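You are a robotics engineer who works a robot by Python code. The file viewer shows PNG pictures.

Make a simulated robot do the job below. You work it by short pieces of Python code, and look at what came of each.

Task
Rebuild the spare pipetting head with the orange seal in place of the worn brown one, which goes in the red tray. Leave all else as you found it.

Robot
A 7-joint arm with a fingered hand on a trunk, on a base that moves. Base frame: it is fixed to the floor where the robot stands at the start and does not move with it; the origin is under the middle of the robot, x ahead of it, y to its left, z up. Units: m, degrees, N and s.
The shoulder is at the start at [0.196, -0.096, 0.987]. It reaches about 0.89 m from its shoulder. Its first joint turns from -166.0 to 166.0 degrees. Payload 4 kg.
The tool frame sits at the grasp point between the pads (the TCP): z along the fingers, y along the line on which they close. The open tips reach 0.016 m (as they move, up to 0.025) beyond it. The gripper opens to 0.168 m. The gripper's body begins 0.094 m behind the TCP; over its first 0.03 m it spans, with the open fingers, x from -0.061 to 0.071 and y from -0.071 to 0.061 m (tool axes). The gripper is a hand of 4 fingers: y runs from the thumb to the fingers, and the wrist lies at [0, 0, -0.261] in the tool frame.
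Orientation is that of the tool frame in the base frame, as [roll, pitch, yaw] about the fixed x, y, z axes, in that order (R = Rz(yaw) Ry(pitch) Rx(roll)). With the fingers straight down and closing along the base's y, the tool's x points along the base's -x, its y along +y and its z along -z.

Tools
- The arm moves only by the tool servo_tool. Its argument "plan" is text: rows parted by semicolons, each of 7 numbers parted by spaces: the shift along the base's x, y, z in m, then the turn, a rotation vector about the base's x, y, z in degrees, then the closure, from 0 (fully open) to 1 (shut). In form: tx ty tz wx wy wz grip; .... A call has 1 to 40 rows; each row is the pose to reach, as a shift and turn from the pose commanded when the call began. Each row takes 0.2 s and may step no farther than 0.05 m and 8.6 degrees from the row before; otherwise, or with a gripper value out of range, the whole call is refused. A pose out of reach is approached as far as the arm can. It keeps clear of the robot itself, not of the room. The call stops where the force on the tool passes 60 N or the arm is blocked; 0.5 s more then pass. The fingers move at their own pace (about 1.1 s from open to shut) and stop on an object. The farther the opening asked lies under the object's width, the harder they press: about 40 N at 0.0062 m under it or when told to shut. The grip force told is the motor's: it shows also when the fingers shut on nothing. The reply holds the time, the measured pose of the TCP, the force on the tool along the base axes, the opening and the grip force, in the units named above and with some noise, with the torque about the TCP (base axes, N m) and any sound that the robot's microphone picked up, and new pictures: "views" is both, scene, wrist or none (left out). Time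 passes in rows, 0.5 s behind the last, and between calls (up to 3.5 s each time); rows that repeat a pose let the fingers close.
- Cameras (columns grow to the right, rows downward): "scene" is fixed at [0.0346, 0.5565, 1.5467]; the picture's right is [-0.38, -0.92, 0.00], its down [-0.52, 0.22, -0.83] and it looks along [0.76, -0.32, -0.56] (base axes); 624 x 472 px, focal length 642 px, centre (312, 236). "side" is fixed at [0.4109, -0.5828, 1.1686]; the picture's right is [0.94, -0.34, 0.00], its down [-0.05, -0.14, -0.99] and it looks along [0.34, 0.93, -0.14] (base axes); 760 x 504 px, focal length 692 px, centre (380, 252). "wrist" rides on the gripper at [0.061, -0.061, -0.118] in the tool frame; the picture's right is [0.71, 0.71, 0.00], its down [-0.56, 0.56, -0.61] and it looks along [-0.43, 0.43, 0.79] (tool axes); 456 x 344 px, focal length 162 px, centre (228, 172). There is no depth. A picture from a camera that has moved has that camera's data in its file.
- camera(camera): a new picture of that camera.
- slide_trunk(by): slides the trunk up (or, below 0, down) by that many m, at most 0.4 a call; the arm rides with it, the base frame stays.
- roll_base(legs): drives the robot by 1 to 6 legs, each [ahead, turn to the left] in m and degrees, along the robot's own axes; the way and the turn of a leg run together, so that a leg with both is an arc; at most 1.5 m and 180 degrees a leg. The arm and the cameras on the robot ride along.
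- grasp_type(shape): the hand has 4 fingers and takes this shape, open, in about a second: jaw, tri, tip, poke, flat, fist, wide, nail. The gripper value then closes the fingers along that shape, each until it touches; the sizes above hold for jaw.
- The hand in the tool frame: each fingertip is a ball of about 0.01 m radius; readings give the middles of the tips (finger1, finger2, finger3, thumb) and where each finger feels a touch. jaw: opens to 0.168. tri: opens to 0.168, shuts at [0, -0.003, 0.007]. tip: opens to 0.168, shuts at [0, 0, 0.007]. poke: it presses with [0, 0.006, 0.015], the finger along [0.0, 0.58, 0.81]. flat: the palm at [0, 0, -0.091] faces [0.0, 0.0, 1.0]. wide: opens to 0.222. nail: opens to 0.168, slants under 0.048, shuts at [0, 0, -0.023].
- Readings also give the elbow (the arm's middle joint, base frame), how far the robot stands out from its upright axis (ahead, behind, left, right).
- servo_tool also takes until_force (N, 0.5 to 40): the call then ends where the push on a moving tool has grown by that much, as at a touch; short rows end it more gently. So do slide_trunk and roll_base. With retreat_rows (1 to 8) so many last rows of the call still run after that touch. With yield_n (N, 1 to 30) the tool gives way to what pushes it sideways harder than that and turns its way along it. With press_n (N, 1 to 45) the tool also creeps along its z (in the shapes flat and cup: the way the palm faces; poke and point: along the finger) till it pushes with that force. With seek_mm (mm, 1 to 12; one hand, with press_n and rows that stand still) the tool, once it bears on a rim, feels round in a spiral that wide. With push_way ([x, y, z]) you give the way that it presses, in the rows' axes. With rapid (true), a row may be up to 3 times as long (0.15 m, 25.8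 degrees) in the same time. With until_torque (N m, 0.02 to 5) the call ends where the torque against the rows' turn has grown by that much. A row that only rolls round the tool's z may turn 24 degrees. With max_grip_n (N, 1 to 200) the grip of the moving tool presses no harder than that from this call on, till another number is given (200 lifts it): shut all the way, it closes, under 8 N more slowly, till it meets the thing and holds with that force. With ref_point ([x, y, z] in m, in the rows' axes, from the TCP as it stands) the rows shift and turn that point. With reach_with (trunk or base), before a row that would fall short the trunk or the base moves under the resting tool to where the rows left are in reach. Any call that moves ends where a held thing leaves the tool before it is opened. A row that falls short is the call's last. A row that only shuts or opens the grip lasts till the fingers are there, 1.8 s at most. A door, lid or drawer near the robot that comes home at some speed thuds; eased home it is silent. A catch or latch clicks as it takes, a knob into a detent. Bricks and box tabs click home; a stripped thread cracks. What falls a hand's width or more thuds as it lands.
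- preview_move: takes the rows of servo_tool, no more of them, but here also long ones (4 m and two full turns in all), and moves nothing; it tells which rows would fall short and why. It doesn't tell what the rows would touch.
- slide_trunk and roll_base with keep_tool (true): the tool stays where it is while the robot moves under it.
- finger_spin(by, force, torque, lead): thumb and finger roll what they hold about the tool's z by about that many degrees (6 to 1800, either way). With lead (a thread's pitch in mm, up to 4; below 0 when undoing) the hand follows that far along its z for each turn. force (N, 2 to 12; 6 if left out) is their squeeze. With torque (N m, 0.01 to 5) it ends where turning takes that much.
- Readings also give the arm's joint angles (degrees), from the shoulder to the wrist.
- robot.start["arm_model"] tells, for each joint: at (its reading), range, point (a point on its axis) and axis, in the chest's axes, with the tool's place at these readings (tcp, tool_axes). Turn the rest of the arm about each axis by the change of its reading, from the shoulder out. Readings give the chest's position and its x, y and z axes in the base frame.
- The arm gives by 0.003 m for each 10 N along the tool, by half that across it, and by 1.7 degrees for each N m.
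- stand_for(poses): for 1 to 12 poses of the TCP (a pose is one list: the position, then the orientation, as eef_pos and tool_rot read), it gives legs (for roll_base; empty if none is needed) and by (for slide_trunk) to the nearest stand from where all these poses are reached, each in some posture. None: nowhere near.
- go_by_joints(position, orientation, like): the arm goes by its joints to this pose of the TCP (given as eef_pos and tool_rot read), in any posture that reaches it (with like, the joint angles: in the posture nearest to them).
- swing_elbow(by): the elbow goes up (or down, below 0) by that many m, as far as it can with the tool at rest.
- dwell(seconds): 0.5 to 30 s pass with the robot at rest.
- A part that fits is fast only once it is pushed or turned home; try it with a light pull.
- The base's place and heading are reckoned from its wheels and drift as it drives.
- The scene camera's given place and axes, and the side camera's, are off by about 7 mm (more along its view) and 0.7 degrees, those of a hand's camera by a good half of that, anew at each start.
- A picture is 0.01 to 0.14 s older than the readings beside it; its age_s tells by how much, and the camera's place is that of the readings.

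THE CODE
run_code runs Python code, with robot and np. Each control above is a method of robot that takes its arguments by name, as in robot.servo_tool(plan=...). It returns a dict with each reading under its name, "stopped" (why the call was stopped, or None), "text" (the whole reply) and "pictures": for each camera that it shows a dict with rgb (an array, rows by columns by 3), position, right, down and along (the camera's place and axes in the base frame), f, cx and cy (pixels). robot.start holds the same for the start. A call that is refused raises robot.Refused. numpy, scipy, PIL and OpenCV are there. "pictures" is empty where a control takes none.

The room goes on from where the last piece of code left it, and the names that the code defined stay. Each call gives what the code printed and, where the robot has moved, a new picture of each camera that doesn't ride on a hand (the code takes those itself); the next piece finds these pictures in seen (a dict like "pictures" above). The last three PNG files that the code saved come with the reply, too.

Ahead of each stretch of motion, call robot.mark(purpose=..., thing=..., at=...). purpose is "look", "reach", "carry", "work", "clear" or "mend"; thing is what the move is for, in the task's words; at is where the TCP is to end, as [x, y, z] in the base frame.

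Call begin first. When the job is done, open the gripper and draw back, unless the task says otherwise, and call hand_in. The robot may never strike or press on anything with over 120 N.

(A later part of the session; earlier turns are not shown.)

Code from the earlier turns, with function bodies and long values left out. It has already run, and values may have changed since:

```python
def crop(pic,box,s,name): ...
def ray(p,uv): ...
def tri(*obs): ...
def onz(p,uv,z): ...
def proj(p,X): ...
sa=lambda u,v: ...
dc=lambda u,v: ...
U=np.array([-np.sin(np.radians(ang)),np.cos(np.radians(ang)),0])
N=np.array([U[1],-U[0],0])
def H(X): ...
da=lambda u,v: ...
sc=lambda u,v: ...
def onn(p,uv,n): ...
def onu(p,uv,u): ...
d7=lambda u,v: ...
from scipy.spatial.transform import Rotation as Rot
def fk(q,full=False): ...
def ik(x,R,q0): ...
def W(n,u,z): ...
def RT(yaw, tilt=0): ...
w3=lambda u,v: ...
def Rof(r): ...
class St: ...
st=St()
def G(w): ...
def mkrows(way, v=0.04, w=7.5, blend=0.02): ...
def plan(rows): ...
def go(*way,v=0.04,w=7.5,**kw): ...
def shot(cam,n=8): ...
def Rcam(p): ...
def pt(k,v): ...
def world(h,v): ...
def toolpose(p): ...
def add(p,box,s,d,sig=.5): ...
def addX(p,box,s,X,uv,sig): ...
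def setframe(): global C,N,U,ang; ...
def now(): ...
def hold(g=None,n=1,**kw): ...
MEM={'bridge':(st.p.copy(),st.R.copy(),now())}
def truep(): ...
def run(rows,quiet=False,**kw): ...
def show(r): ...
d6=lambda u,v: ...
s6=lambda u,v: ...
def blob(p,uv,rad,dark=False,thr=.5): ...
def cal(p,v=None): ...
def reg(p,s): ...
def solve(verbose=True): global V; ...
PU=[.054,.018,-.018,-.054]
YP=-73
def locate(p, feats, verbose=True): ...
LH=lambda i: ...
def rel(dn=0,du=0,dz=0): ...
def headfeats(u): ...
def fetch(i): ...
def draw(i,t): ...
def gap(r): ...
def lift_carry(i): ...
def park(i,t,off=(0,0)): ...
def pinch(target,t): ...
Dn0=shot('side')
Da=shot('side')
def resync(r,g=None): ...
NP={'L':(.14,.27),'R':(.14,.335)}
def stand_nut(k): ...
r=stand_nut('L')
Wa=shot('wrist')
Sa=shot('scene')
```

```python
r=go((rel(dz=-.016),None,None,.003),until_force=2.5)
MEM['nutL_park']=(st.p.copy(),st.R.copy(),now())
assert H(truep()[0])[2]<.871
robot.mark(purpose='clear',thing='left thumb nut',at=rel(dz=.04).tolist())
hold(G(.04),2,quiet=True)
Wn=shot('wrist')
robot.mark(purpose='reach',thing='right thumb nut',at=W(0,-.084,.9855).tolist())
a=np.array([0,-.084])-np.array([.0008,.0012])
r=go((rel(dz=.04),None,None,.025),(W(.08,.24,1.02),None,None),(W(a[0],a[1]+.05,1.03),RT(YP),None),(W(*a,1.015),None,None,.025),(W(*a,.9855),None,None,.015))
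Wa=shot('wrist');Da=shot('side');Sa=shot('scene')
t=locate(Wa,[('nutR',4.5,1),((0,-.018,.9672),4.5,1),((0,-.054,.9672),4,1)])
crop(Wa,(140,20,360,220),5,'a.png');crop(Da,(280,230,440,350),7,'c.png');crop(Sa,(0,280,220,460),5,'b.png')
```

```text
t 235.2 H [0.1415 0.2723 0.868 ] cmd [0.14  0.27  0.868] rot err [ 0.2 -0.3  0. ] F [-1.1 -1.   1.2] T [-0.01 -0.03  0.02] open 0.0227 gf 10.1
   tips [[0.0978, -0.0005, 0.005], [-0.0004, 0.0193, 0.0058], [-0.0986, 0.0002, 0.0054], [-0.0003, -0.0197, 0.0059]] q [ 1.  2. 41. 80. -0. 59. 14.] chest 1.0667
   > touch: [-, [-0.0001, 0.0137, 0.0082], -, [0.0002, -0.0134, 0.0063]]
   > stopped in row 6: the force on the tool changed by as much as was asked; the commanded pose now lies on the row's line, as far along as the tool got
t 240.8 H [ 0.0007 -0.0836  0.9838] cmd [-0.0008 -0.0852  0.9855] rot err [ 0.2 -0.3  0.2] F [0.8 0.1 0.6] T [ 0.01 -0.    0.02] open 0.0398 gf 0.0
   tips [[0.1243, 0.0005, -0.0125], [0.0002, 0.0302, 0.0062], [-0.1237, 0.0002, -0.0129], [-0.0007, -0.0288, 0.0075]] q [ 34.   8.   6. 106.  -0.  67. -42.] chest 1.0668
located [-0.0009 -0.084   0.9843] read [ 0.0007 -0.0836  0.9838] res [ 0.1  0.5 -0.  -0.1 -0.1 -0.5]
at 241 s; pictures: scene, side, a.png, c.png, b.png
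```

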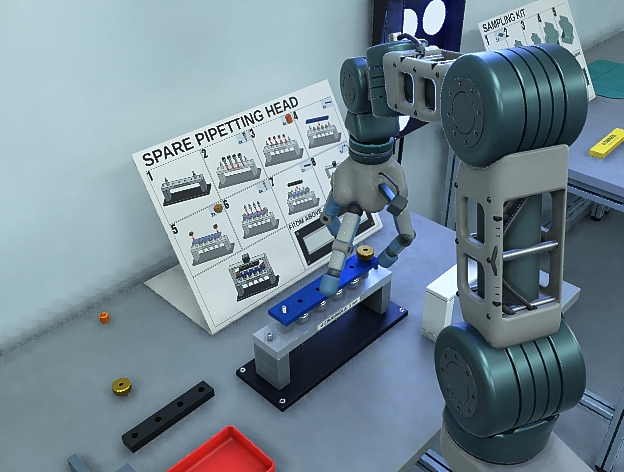

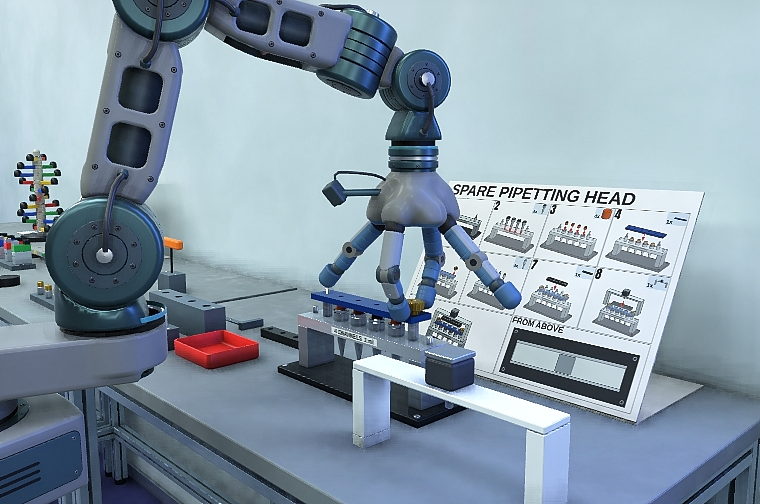

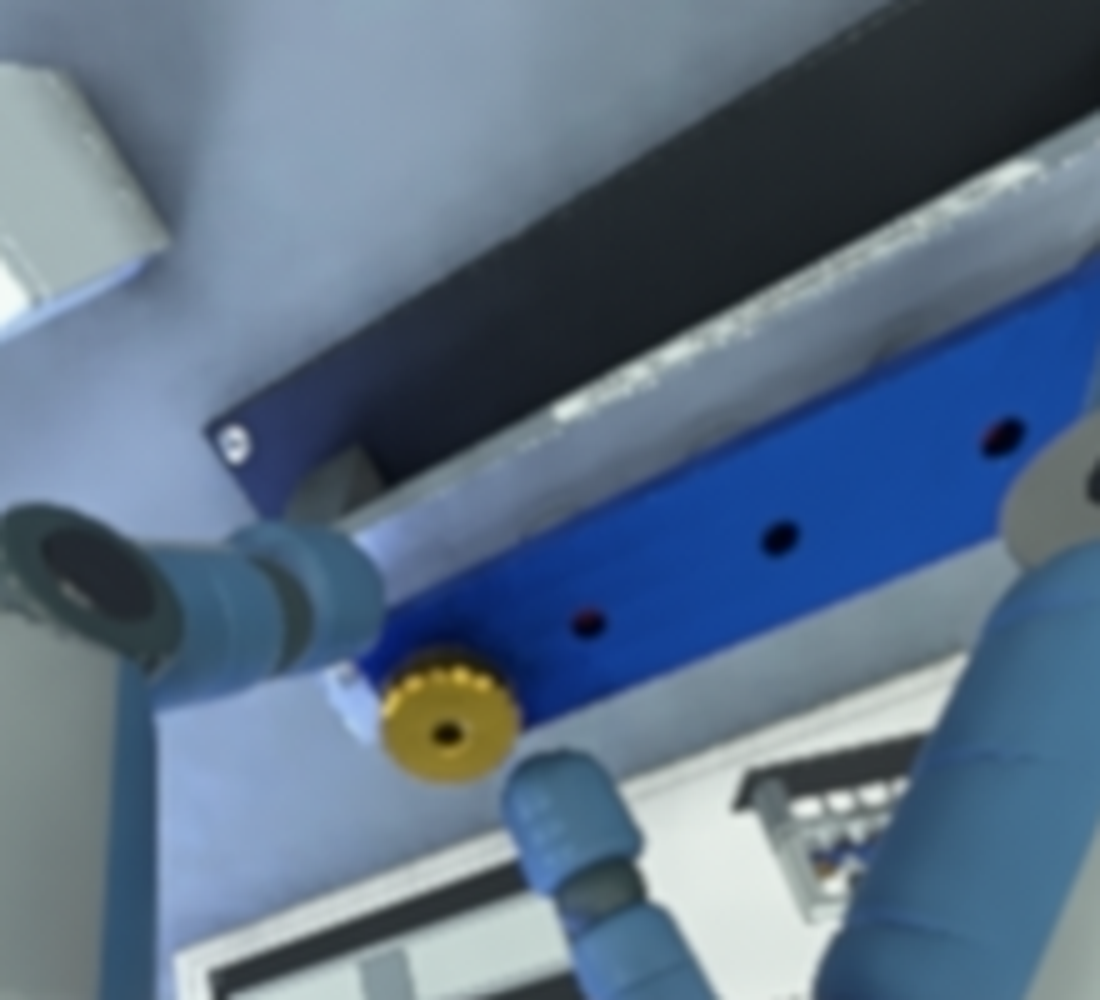

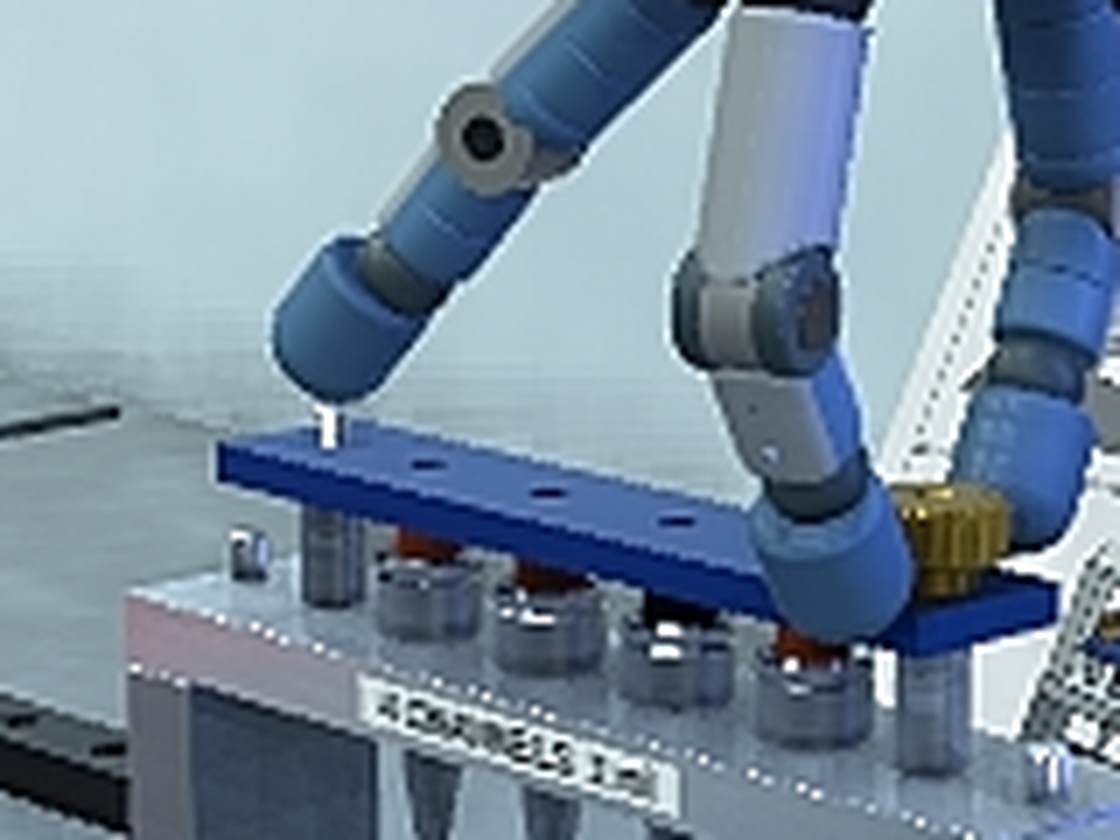

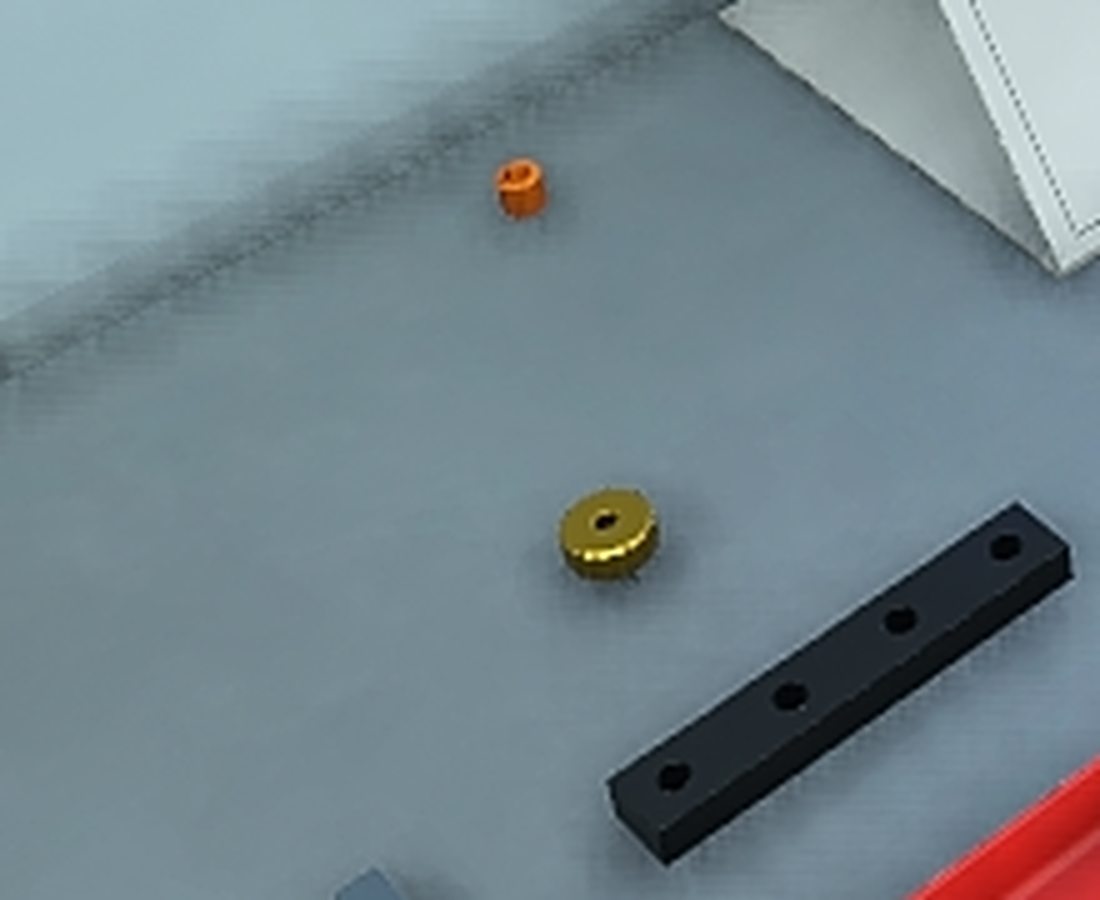

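```python
robot.mark(purpose='work',thing='right thumb nut',at=W(0,-.084,.994).tolist())
r=run([(rel(.0007,0,.0012),st.R,G(.030))],quiet=True,max_grip_n=15)
r=robot.finger_spin(by=-1800,force=8,lead=-1.0);print(r['text'])
Wa=shot('wrist');Da=shot('side')
crop(Wa,(170,90,290,210),8,'a.png');crop(Da,(360,260,460,340),10,'c.png')
print(now())
```

```text
clock: 304.2
eef_pos: [0.732, 0.1992, 0.989]
tool_rot: [179.6, -0.3, -108.8]
contact_force: [1.4, 0.2, -0.4]
mean force: [0.18, -0.07, -0.29]
ft_torque: [-0.01, -0.02, 0.02]
opening: 0.033
grasp_force: 0.1
shape: tip
fingertips: [[0.1225, -0.0008, -0.0121], [-0.0002, 0.0258, 0.007], [-0.1236, 0.0002, -0.0122], [-0.0005, -0.0246, 0.0057]]
joint angles: [50.4, -15.9, 7.9, 103.8, 0.2, 68.8, -155.3]
elbow: [0.4552, 0.1731, 1.3216]
trunk travel left (down, up): [-0.551, 0.039]
robot x, y, heading: [0.1754, 0.1495, 40.5]
stands out: [0.575, 0.263, 0.267, 0.439]
chest position: [0.1752, 0.1518, 1.0668]
chest axes: [[0.7597, 0.6503, 0.0], [-0.6503, 0.7597, 0.0001], [0.0001, 0.0, 1.0]]
fingers rolled: -840.0
strokes: 6
(array([ 0.0009, -0.0834,  0.9885]), array([  0.58,   0.47, 120.59]))
at 304 s; pictures: scene, side, a.png, c.png
```

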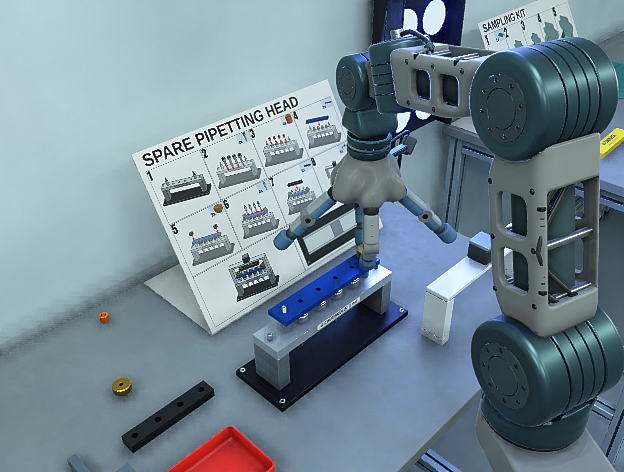

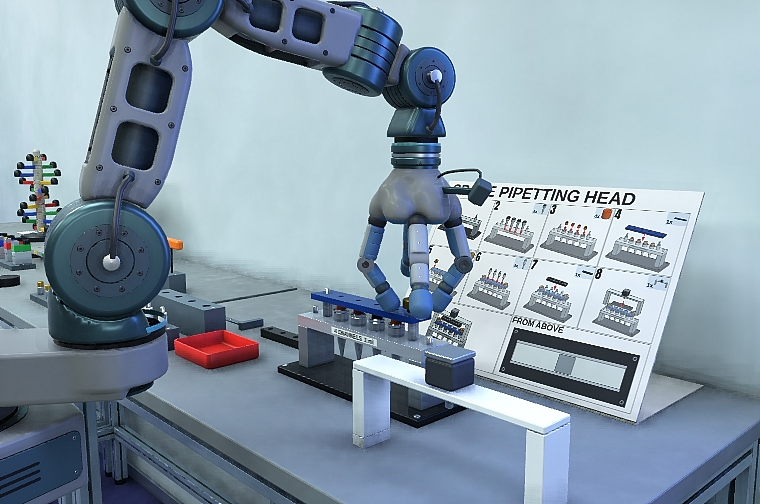

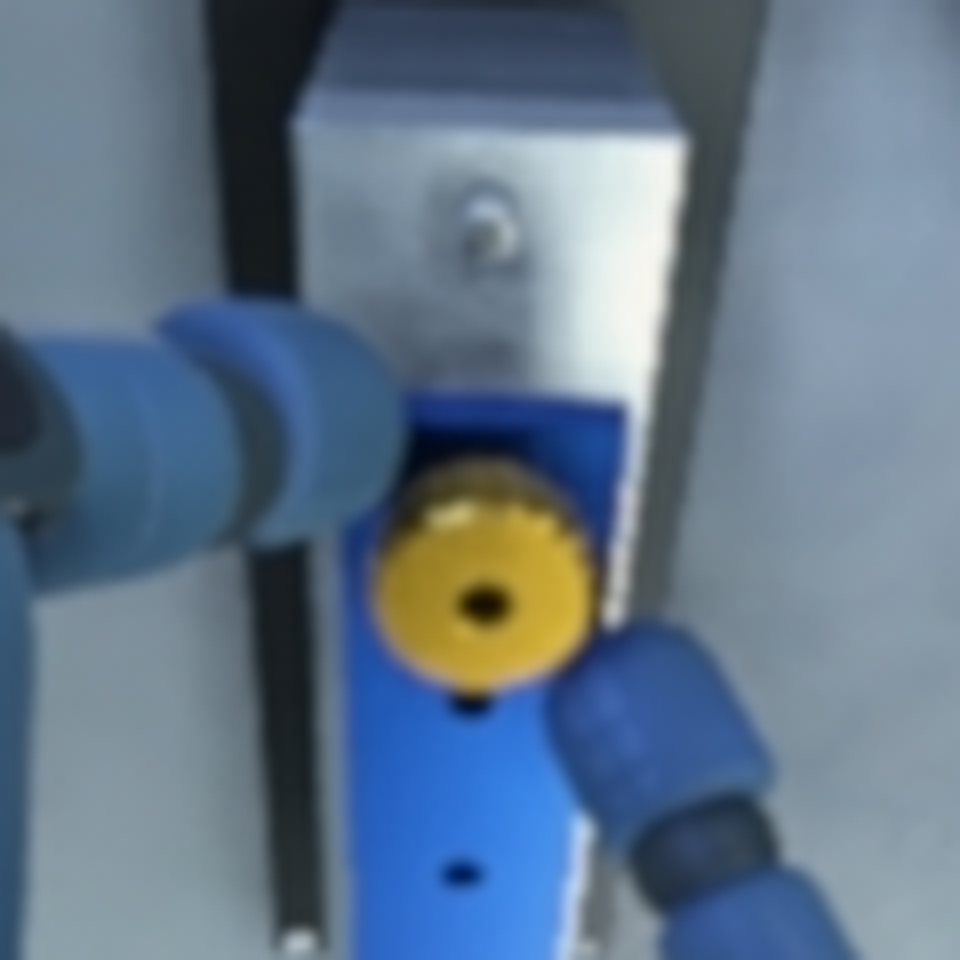

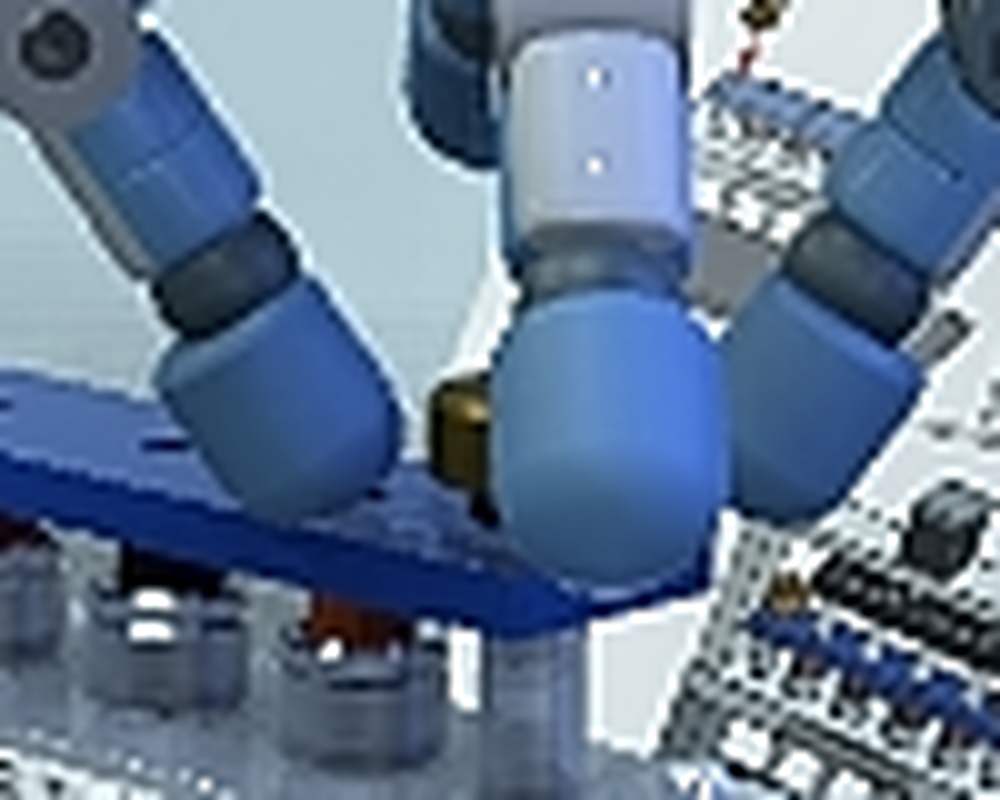

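```python
r=robot.finger_spin(by=-1800,force=8,lead=-1.0);print(r['text'])
Wa=shot('wrist');Da=shot('side')
crop(Wa,(170,90,290,210),8,'a.png');crop(Da,(360,260,460,340),10,'c.png')
print(now())
```

```text
clock: 360.4
eef_pos: [0.7322, 0.1974, 0.9956]
tool_rot: [179.4, -0.5, -108.3]
contact_force: [-0.5, -0.5, 0.0]
ft_torque: [-0.01, 0.01, 0.01]
opening: 0.0233
grasp_force: 8.5
shape: tip
fingertips: [[0.1078, -0.0004, 0.0006], [0.0002, 0.0201, 0.006], [-0.0986, -0.0005, 0.0042], [-0.0004, -0.0187, 0.0056]]
touch: [-, [0.0015, 0.0128, 0.0057], -, [-0.0011, -0.0125, 0.0054]]
joint angles: [50.0, -15.5, 7.7, 102.9, 0.8, 70.1, -156.5]
elbow: [0.4579, 0.173, 1.3211]
trunk travel left (down, up): [-0.551, 0.039]
robot x, y, heading: [0.1754, 0.1495, 40.5]
stands out: [0.552, 0.263, 0.267, 0.44]
chest position: [0.1753, 0.1518, 1.0668]
chest axes: [[0.7597, 0.6503, 0.0], [-0.6503, 0.7597, 0.0001], [0.0001, 0.0, 1.0]]
fingers rolled: -720.0
strokes: 5
stopped: it has come off its thread and is still held
(array([ 0.0011, -0.085 ,  0.994 ]), array([  0.62,   0.77, 121.09]))
at 360 s; pictures: scene, side, a.png, c.png
```

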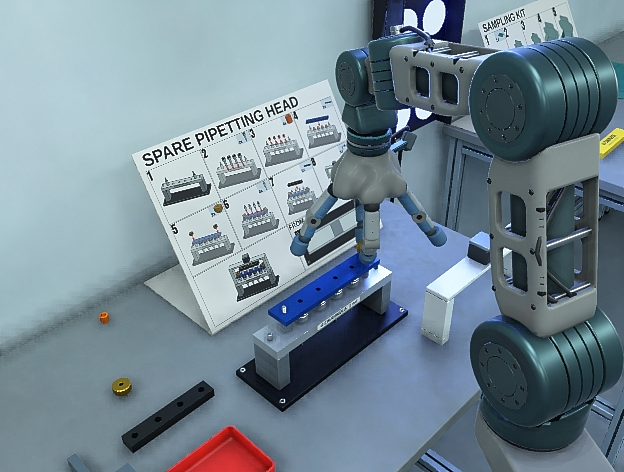

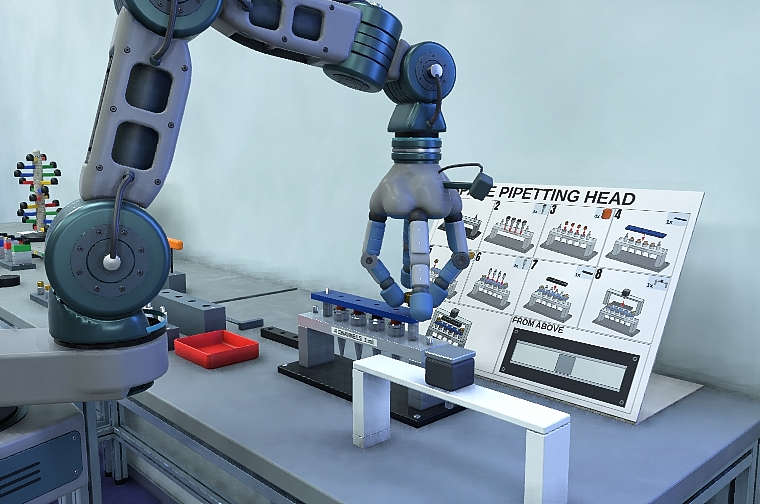

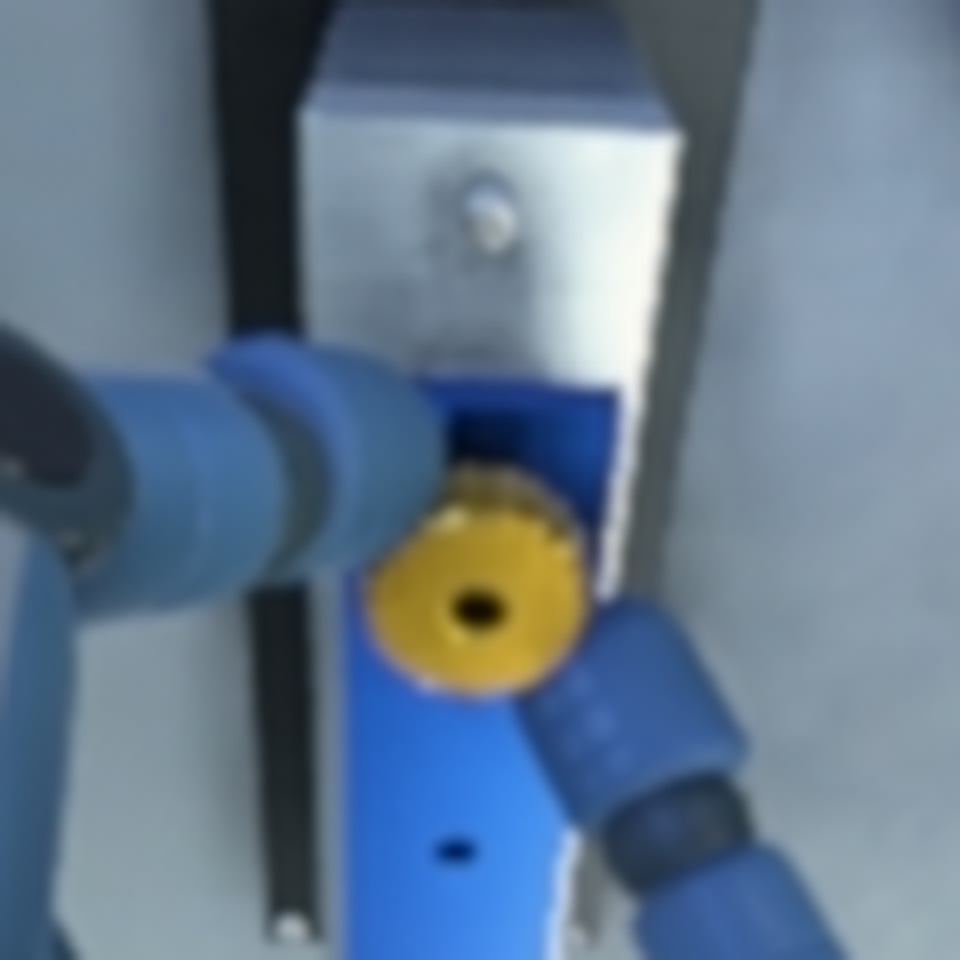

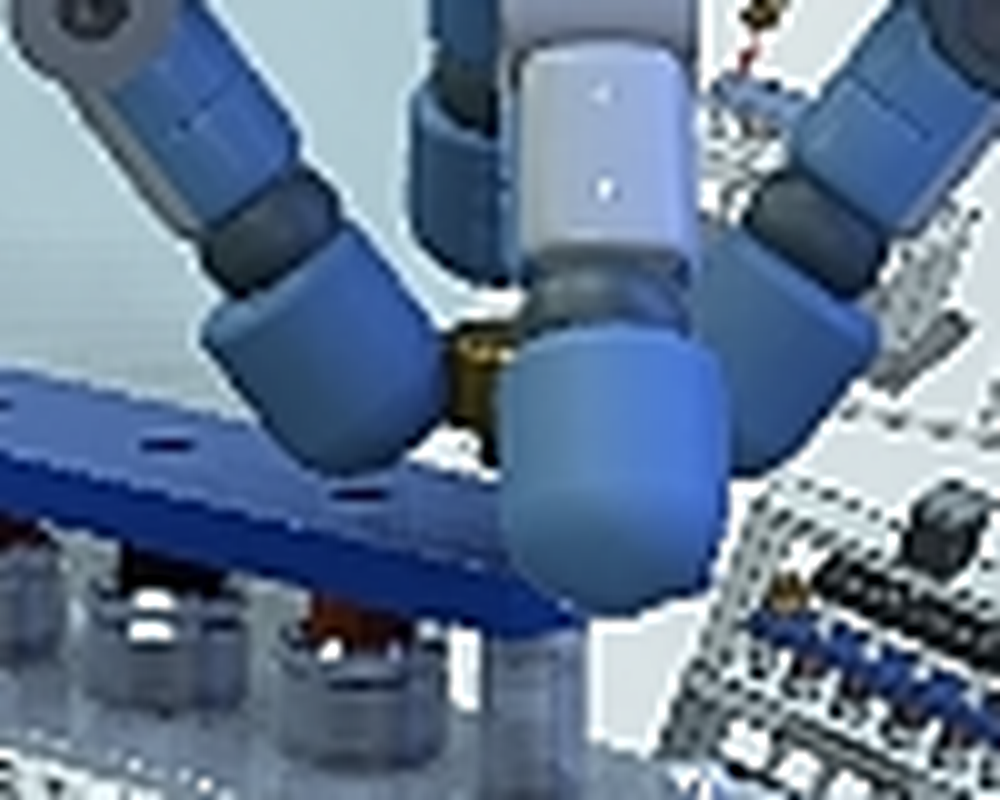

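```python
resync(r,1.0)
r=stand_nut('R')
r=go((rel(dz=-.016),None,None,.003),until_force=2.5)
MEM['nutR_park']=(st.p.copy(),st.R.copy(),now())
assert H(truep()[0])[2]<.871
robot.mark(purpose='clear',thing='right thumb nut',at=rel(dz=.04).tolist())
hold(G(.04),2,quiet=True)
robot.mark(purpose='reach',thing='blue retaining plate',at=W(0,0,.9695).tolist())
r=go((rel(dz=.04),None,None,.025),(W(.08,.26,1.02),RT(-80),None),(W(0,0,1.03),RT(-45),None))
r=robot.grasp_type(shape='jaw');st.g=0.;show(r)
Wa=shot('wrist');Da=shot('side');Sa=shot('scene')
t=locate(Wa,[('screwFL',6,0),('screwFR',6,0)])
crop(Wa,(100,40,360,220),5,'a.png');crop(Da,(280,230,440,350),7,'c.png');crop(Sa,(0,280,220,460),5,'b.png')
```

```text
t 365.9 H [0.1391 0.3379 0.877 ] cmd [0.14  0.335 0.878] rot err [ 0.4 -0.1  0.2] F [ 0.7 -0.5 -0.1] T [ 0.01 -0.    0.02] open 0.0224 gf 10.5
   tips [[0.1087, -0.0008, -0.0012], [-0.0001, 0.019, 0.0058], [-0.0971, 0.0001, 0.0051], [0.0003, -0.0201, 0.007]] q [-5.  2. 44. 72. -0. 64. 20.] chest 1.0668
   > touch: [-, [-0.0005, 0.0113, 0.0056], -, [0.0001, -0.0134, 0.0065]]
t 367.6 H [0.1417 0.3374 0.8677] cmd [0.14   0.335  0.8677] rot err [ 0.3 -0.2  0.2] F [-0.5  0.   1.2] T [ 0.01  0.03 -0.03] open 0.0215 gf 9.8
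   tips [[0.1087, -0.0008, -0.0012], [-0.0001, 0.019, 0.0058], [-0.0971, 0.0001, 0.0051], [0.0003, -0.0201, 0.007]] q [-5.  2. 45. 72. -0. 63. 20.] chest 1.0668
   > touch: [-, [0.0004, 0.0121, 0.0065], -, [-0.0006, -0.014, 0.0081]]
   > stopped in row 6: the force on the tool changed by as much as was asked; the commanded pose now lies on the row's line, as far along as the tool got
t 372.1 H [-0.0001  0.002   1.0291] cmd [0.   0.   1.03] rot err [0.4 0.2 0.1] F [-1.2 -0.3  0.3] T [ 0.05 -0.   -0.04] open 0.0405 gf 0.2
   tips [[0.1234, 0.0005, -0.0128], [-0.0001, 0.0292, 0.0062], [-0.1237, 0.0001, -0.0133], [-0.0001, -0.0294, 0.0068]] q [ 29.   3.  -1. 106.  -2.  75. -58.] chest 1.0668
t 373.0 H [0.0011 0.0035 1.0294] cmd [0.   0.   1.03] rot err [ 0.3  0.1 -0. ] F [0.1 0.5 0.9] T [0.03 0.01 0.01] open 0.1678 gf 0.1
   tips [[0.0938, 0.0, 0.0062], [0.0001, 0.0922, 0.007], [-0.0945, 0.0, 0.0075], [-0.0003, -0.0925, 0.0068]] q [ 29.   3.  -1. 106.  -1.  75. -58.] chest 1.0668
located [0.0042 0.0087 1.0198] read [0.0011 0.0035 1.0294] res [-0.7 -0.9  1.2  0.6]
at 373 s; pictures: scene, side, a.png, c.png, b.png
```

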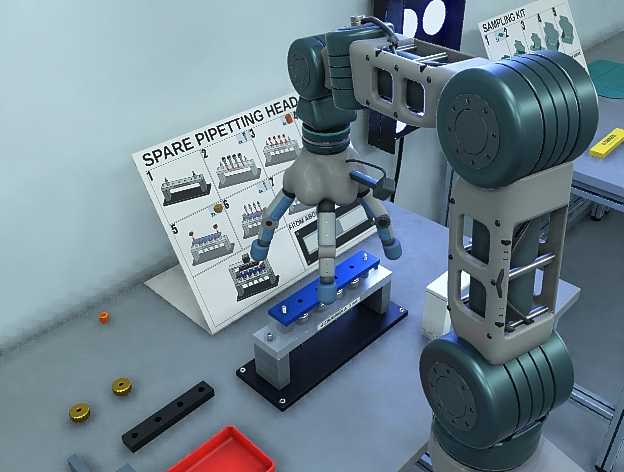

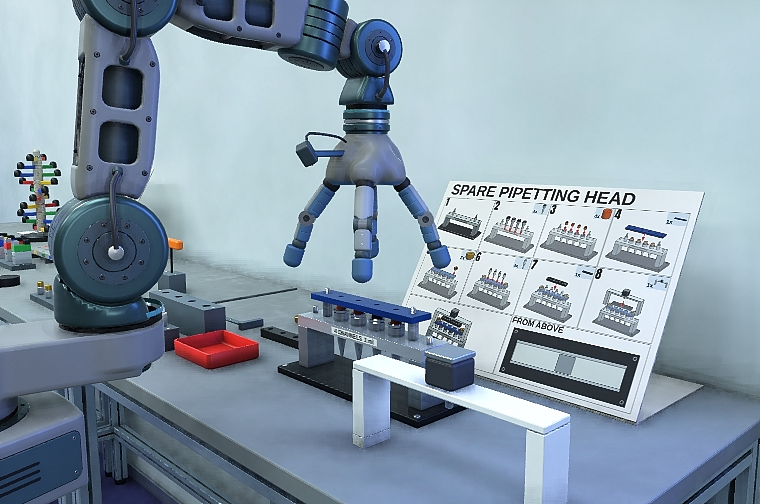

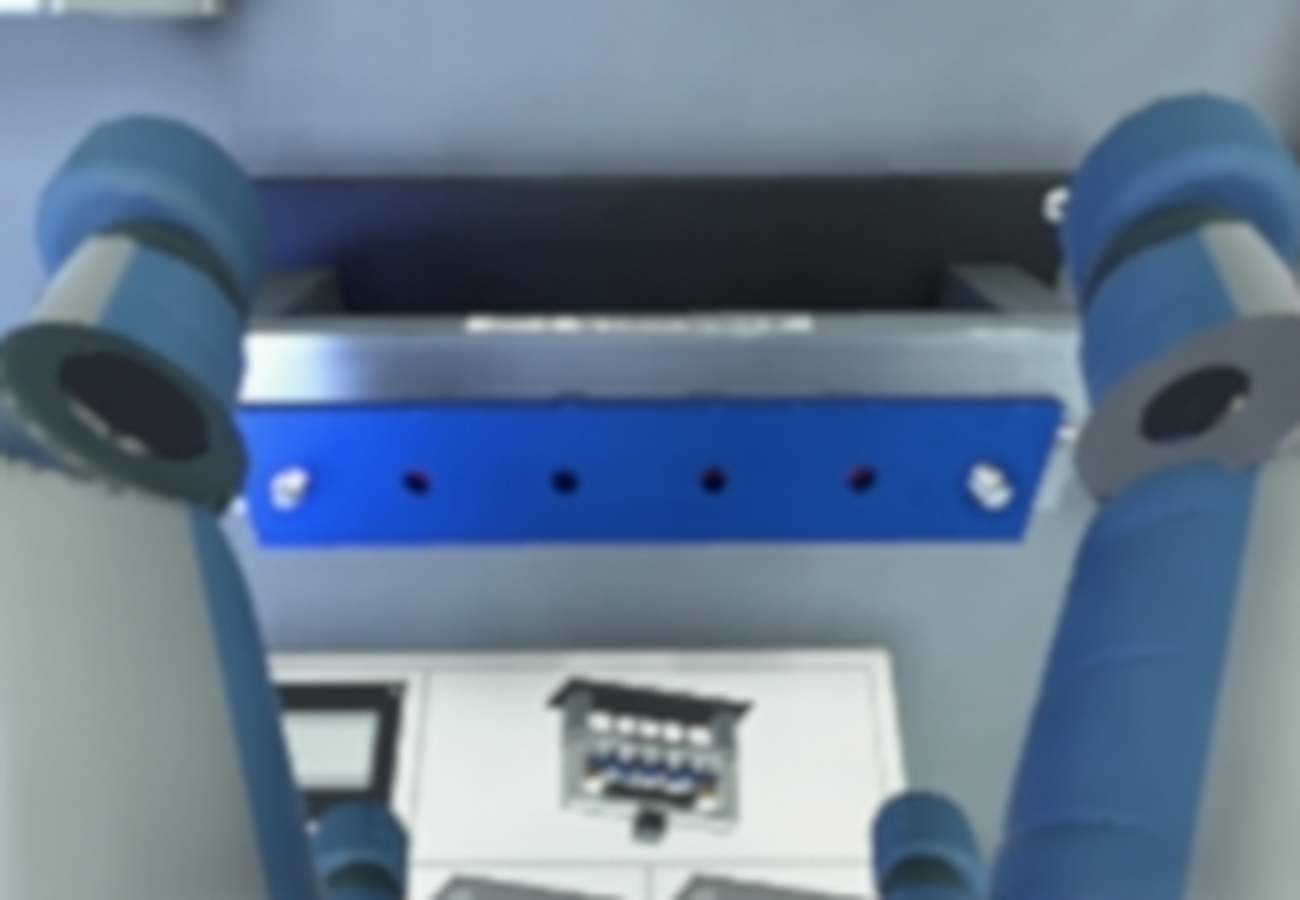

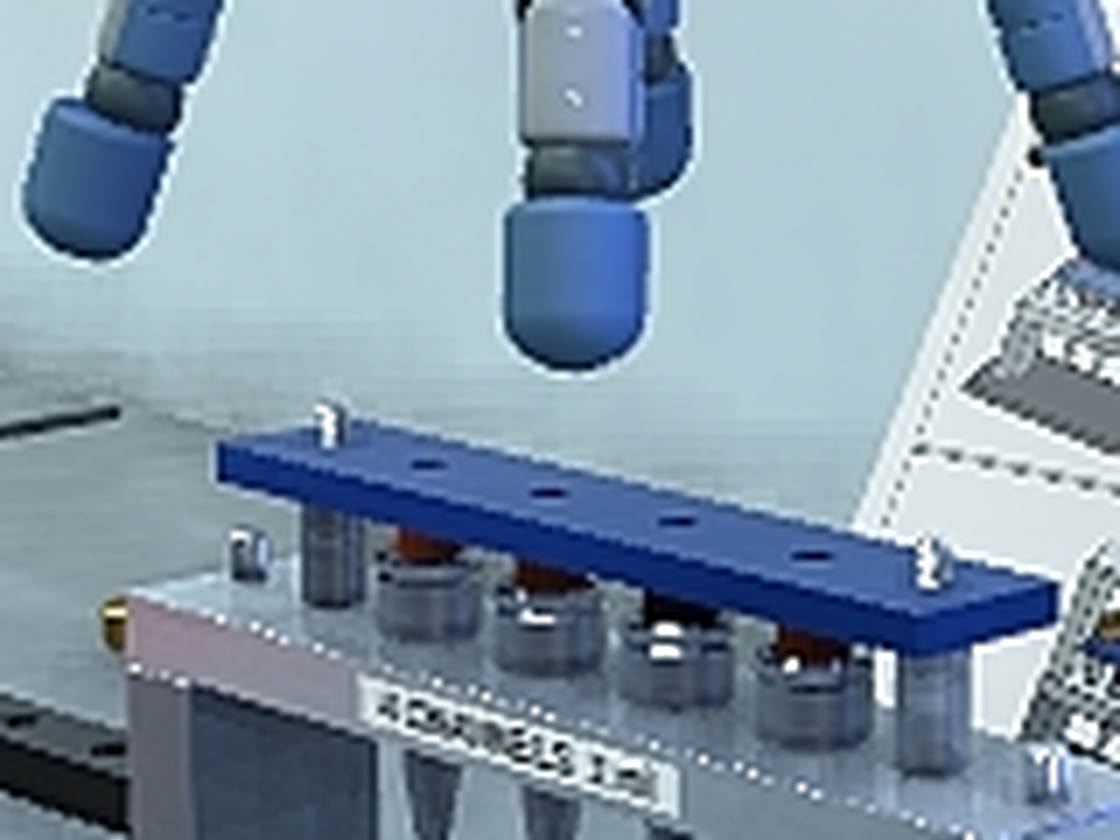

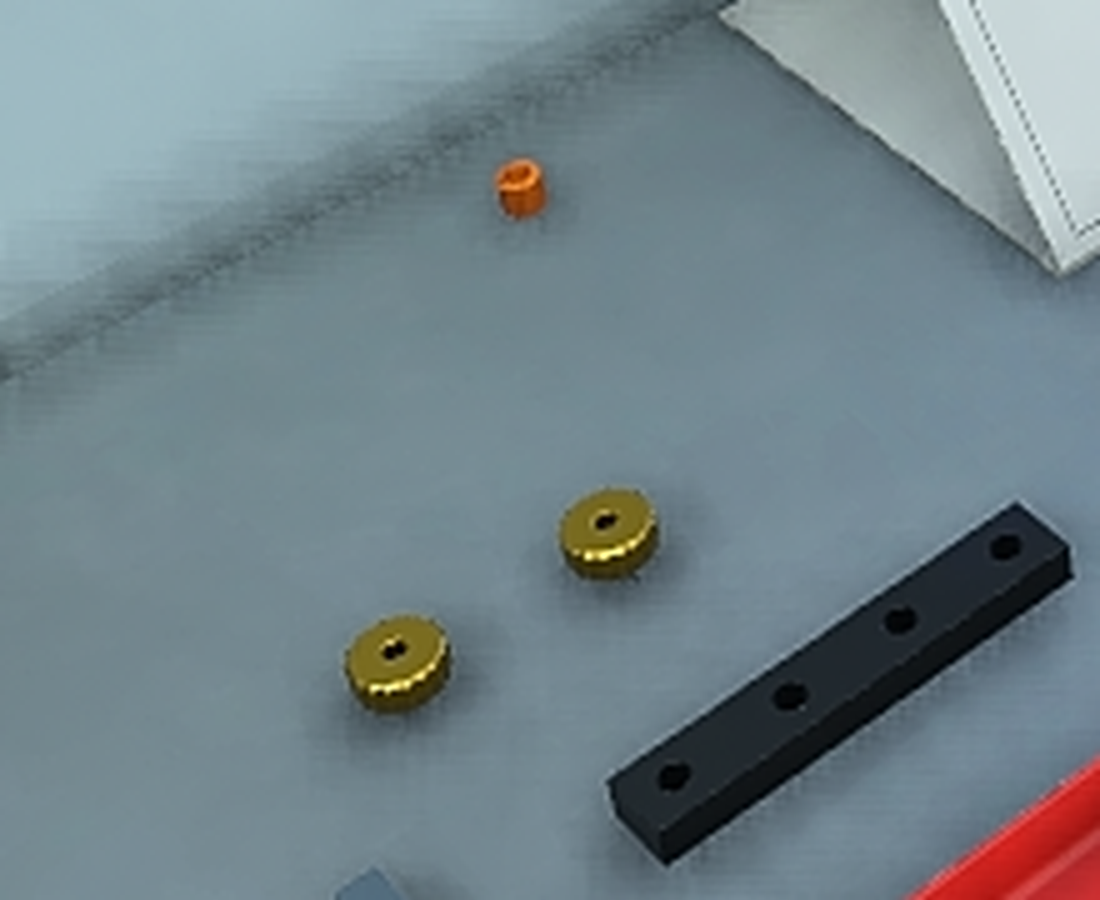

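```python
HOLES=[((0,u,.9672),4,1) for u in PU]
t=locate(Wa,HOLES)
st.p=W(*t);st.R=Rot.from_rotvec(np.radians([.3,0,0])).as_matrix()@st.R
robot.mark(purpose='reach',thing='blue retaining plate',at=W(0,0,.9695).tolist())
r=go((W(0,0,1.0),RT(-45),G(.08),.01),(W(0,0,.9698),None,G(.072),.012))
Wa=shot('wrist');Da=shot('side')
t=locate(Wa,[((0,u,.9672),5,1) for u in PU[1:3]]+[('screwFL',8,0),('screwFR',8,0)])
crop(Wa,(80,20,380,220),4.5,'a.png');crop(Da,(280,230,440,350),7,'c.png')
```

```text
located [0.0003 0.0012 1.029 ] read [0.0011 0.0035 1.0294] res [-0.1  0.1  0.   0.1 -0.  -0.  -0.1 -0.2]
t 375.0 H [0.0006 0.0023 0.9713] cmd [0.     0.     0.9698] rot err [-0.3 -0.2 -0.2] F [-0.3 -0.2  0. ] T [-0.04  0.01 -0.01] open 0.0721 gf 0.1
   tips [[0.0428, -0.0009, 0.0057], [0.0001, 0.0449, 0.0056], [-0.0445, 0.0002, 0.0055], [0.0003, -0.0435, 0.0055]] q [ 29.   2.   2. 115.   1.  63. -60.] chest 1.0668
located [0.0007 0.0002 0.9682] read [0.0006 0.0023 0.9713] res [ 0.   0.5 -0.6  0.7 -0.6 -0.6  1.2 -1.1]
at 375 s; pictures: scene, side, a.png, c.png
```

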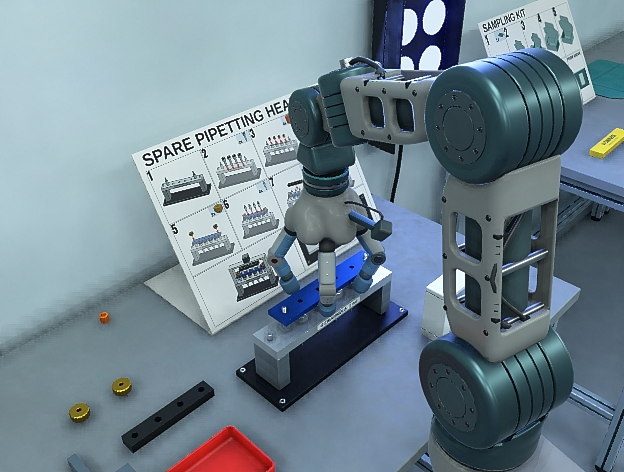

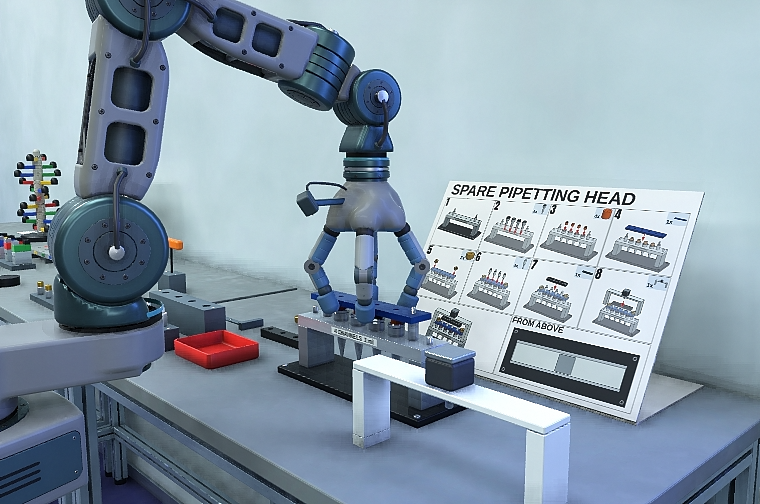

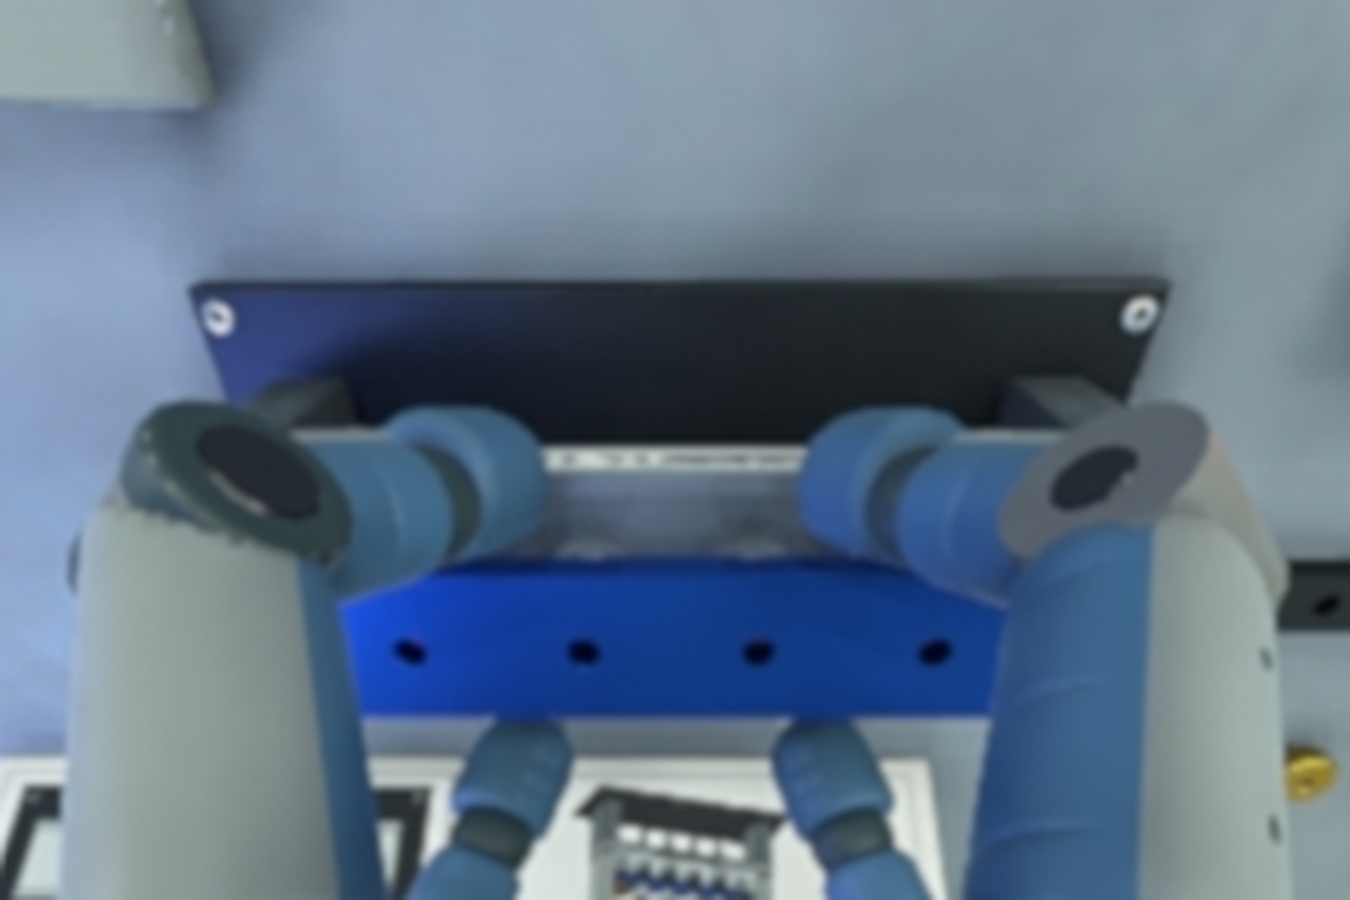

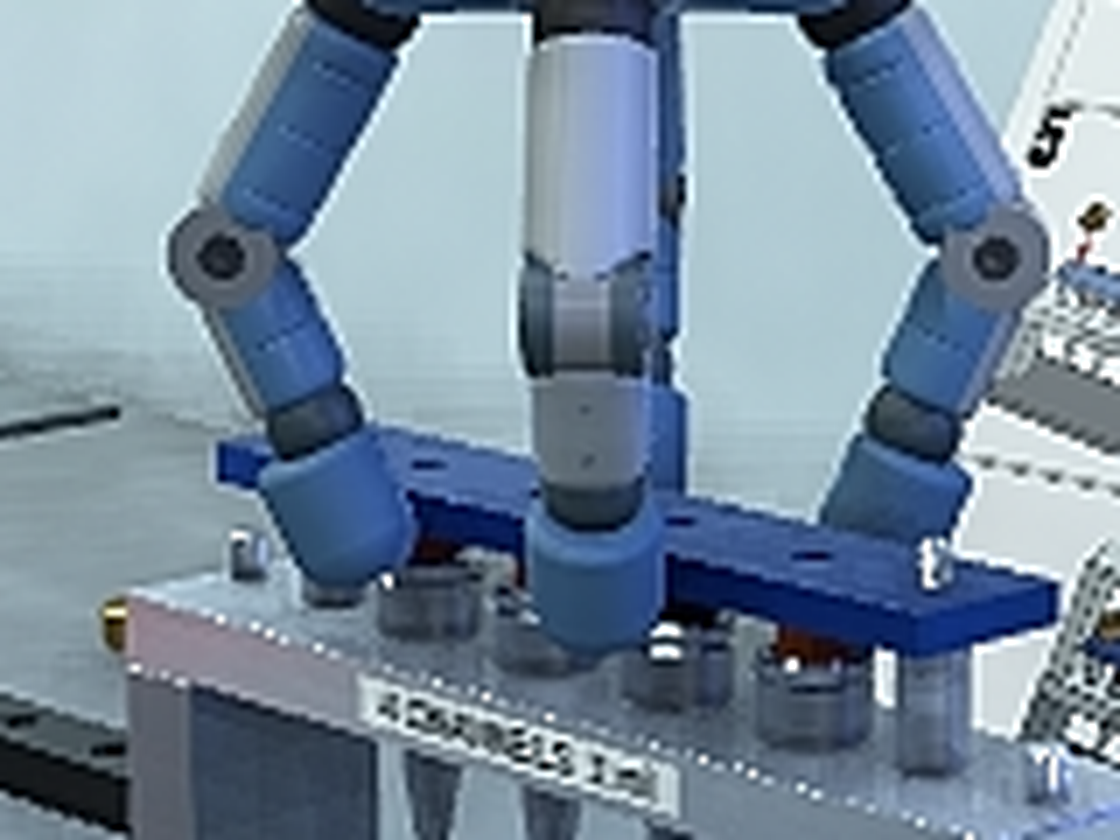

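```python
r=hold(1.0,4,max_grip_n=20)
Wp0=shot('wrist');MEM['plate']=(st.p.copy(),st.R.copy())
robot.mark(purpose='carry',thing='blue retaining plate',at=W(.056,.447,.872).tolist())
r=go((rel(dz=.03),None,None,.004),until_force=10)
Wp1=shot('wrist');Da=shot('side');Sa=shot('scene')
crop(Wp1,(80,20,380,220),4.5,'a.png');crop(Da,(280,230,440,350),7,'c.png');crop(Sa,(250,220,400,360),7,'b.png')
```

```text
t 376.4 H [0.0007 0.0023 0.9709] cmd [0.     0.     0.9698] rot err [-0.3 -0.2 -0.2] F [-0.2 -1.   0.2] T [-0.02  0.01 -0.01] open 0.0547 gf 20.1
   tips [[0.0346, 0.0007, 0.0057], [-0.0003, 0.034, 0.0058], [-0.0348, 0.0004, 0.0051], [0.0007, -0.0341, 0.0047]] q [ 29.   2.   2. 115.   1.  63. -60.] chest 1.0668
   > mean force: [0.04, 0.07, 0.05]
   > touch: [[0.029, 0.0052, 0.0058], [0.0037, 0.0288, 0.0055], [-0.0302, -0.0039, 0.0061], [-0.0035, -0.0299, 0.0049]]
t 378.6 H [ 0.0003 -0.0003  1.0018] cmd [0.     0.     0.9998] rot err [-0.5 -0.1 -0.2] F [-0.9  0.2 -1.6] T [0.01 0.01 0.01] open 0.0546 gf 19.6
   tips [[0.0346, 0.0007, 0.0057], [-0.0003, 0.034, 0.0058], [-0.0348, 0.0004, 0.0051], [0.0007, -0.0341, 0.0047]] q [ 29.   2.   0. 110.   1.  69. -60.] chest 1.0668
   > touch: [[0.0294, 0.0056, 0.0061], [0.0039, 0.0288, 0.0064], [-0.0311, -0.0034, 0.006], [-0.004, -0.0304, 0.0055]]
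at 379 s; pictures: scene, side, a.png, c.png, b.png
```

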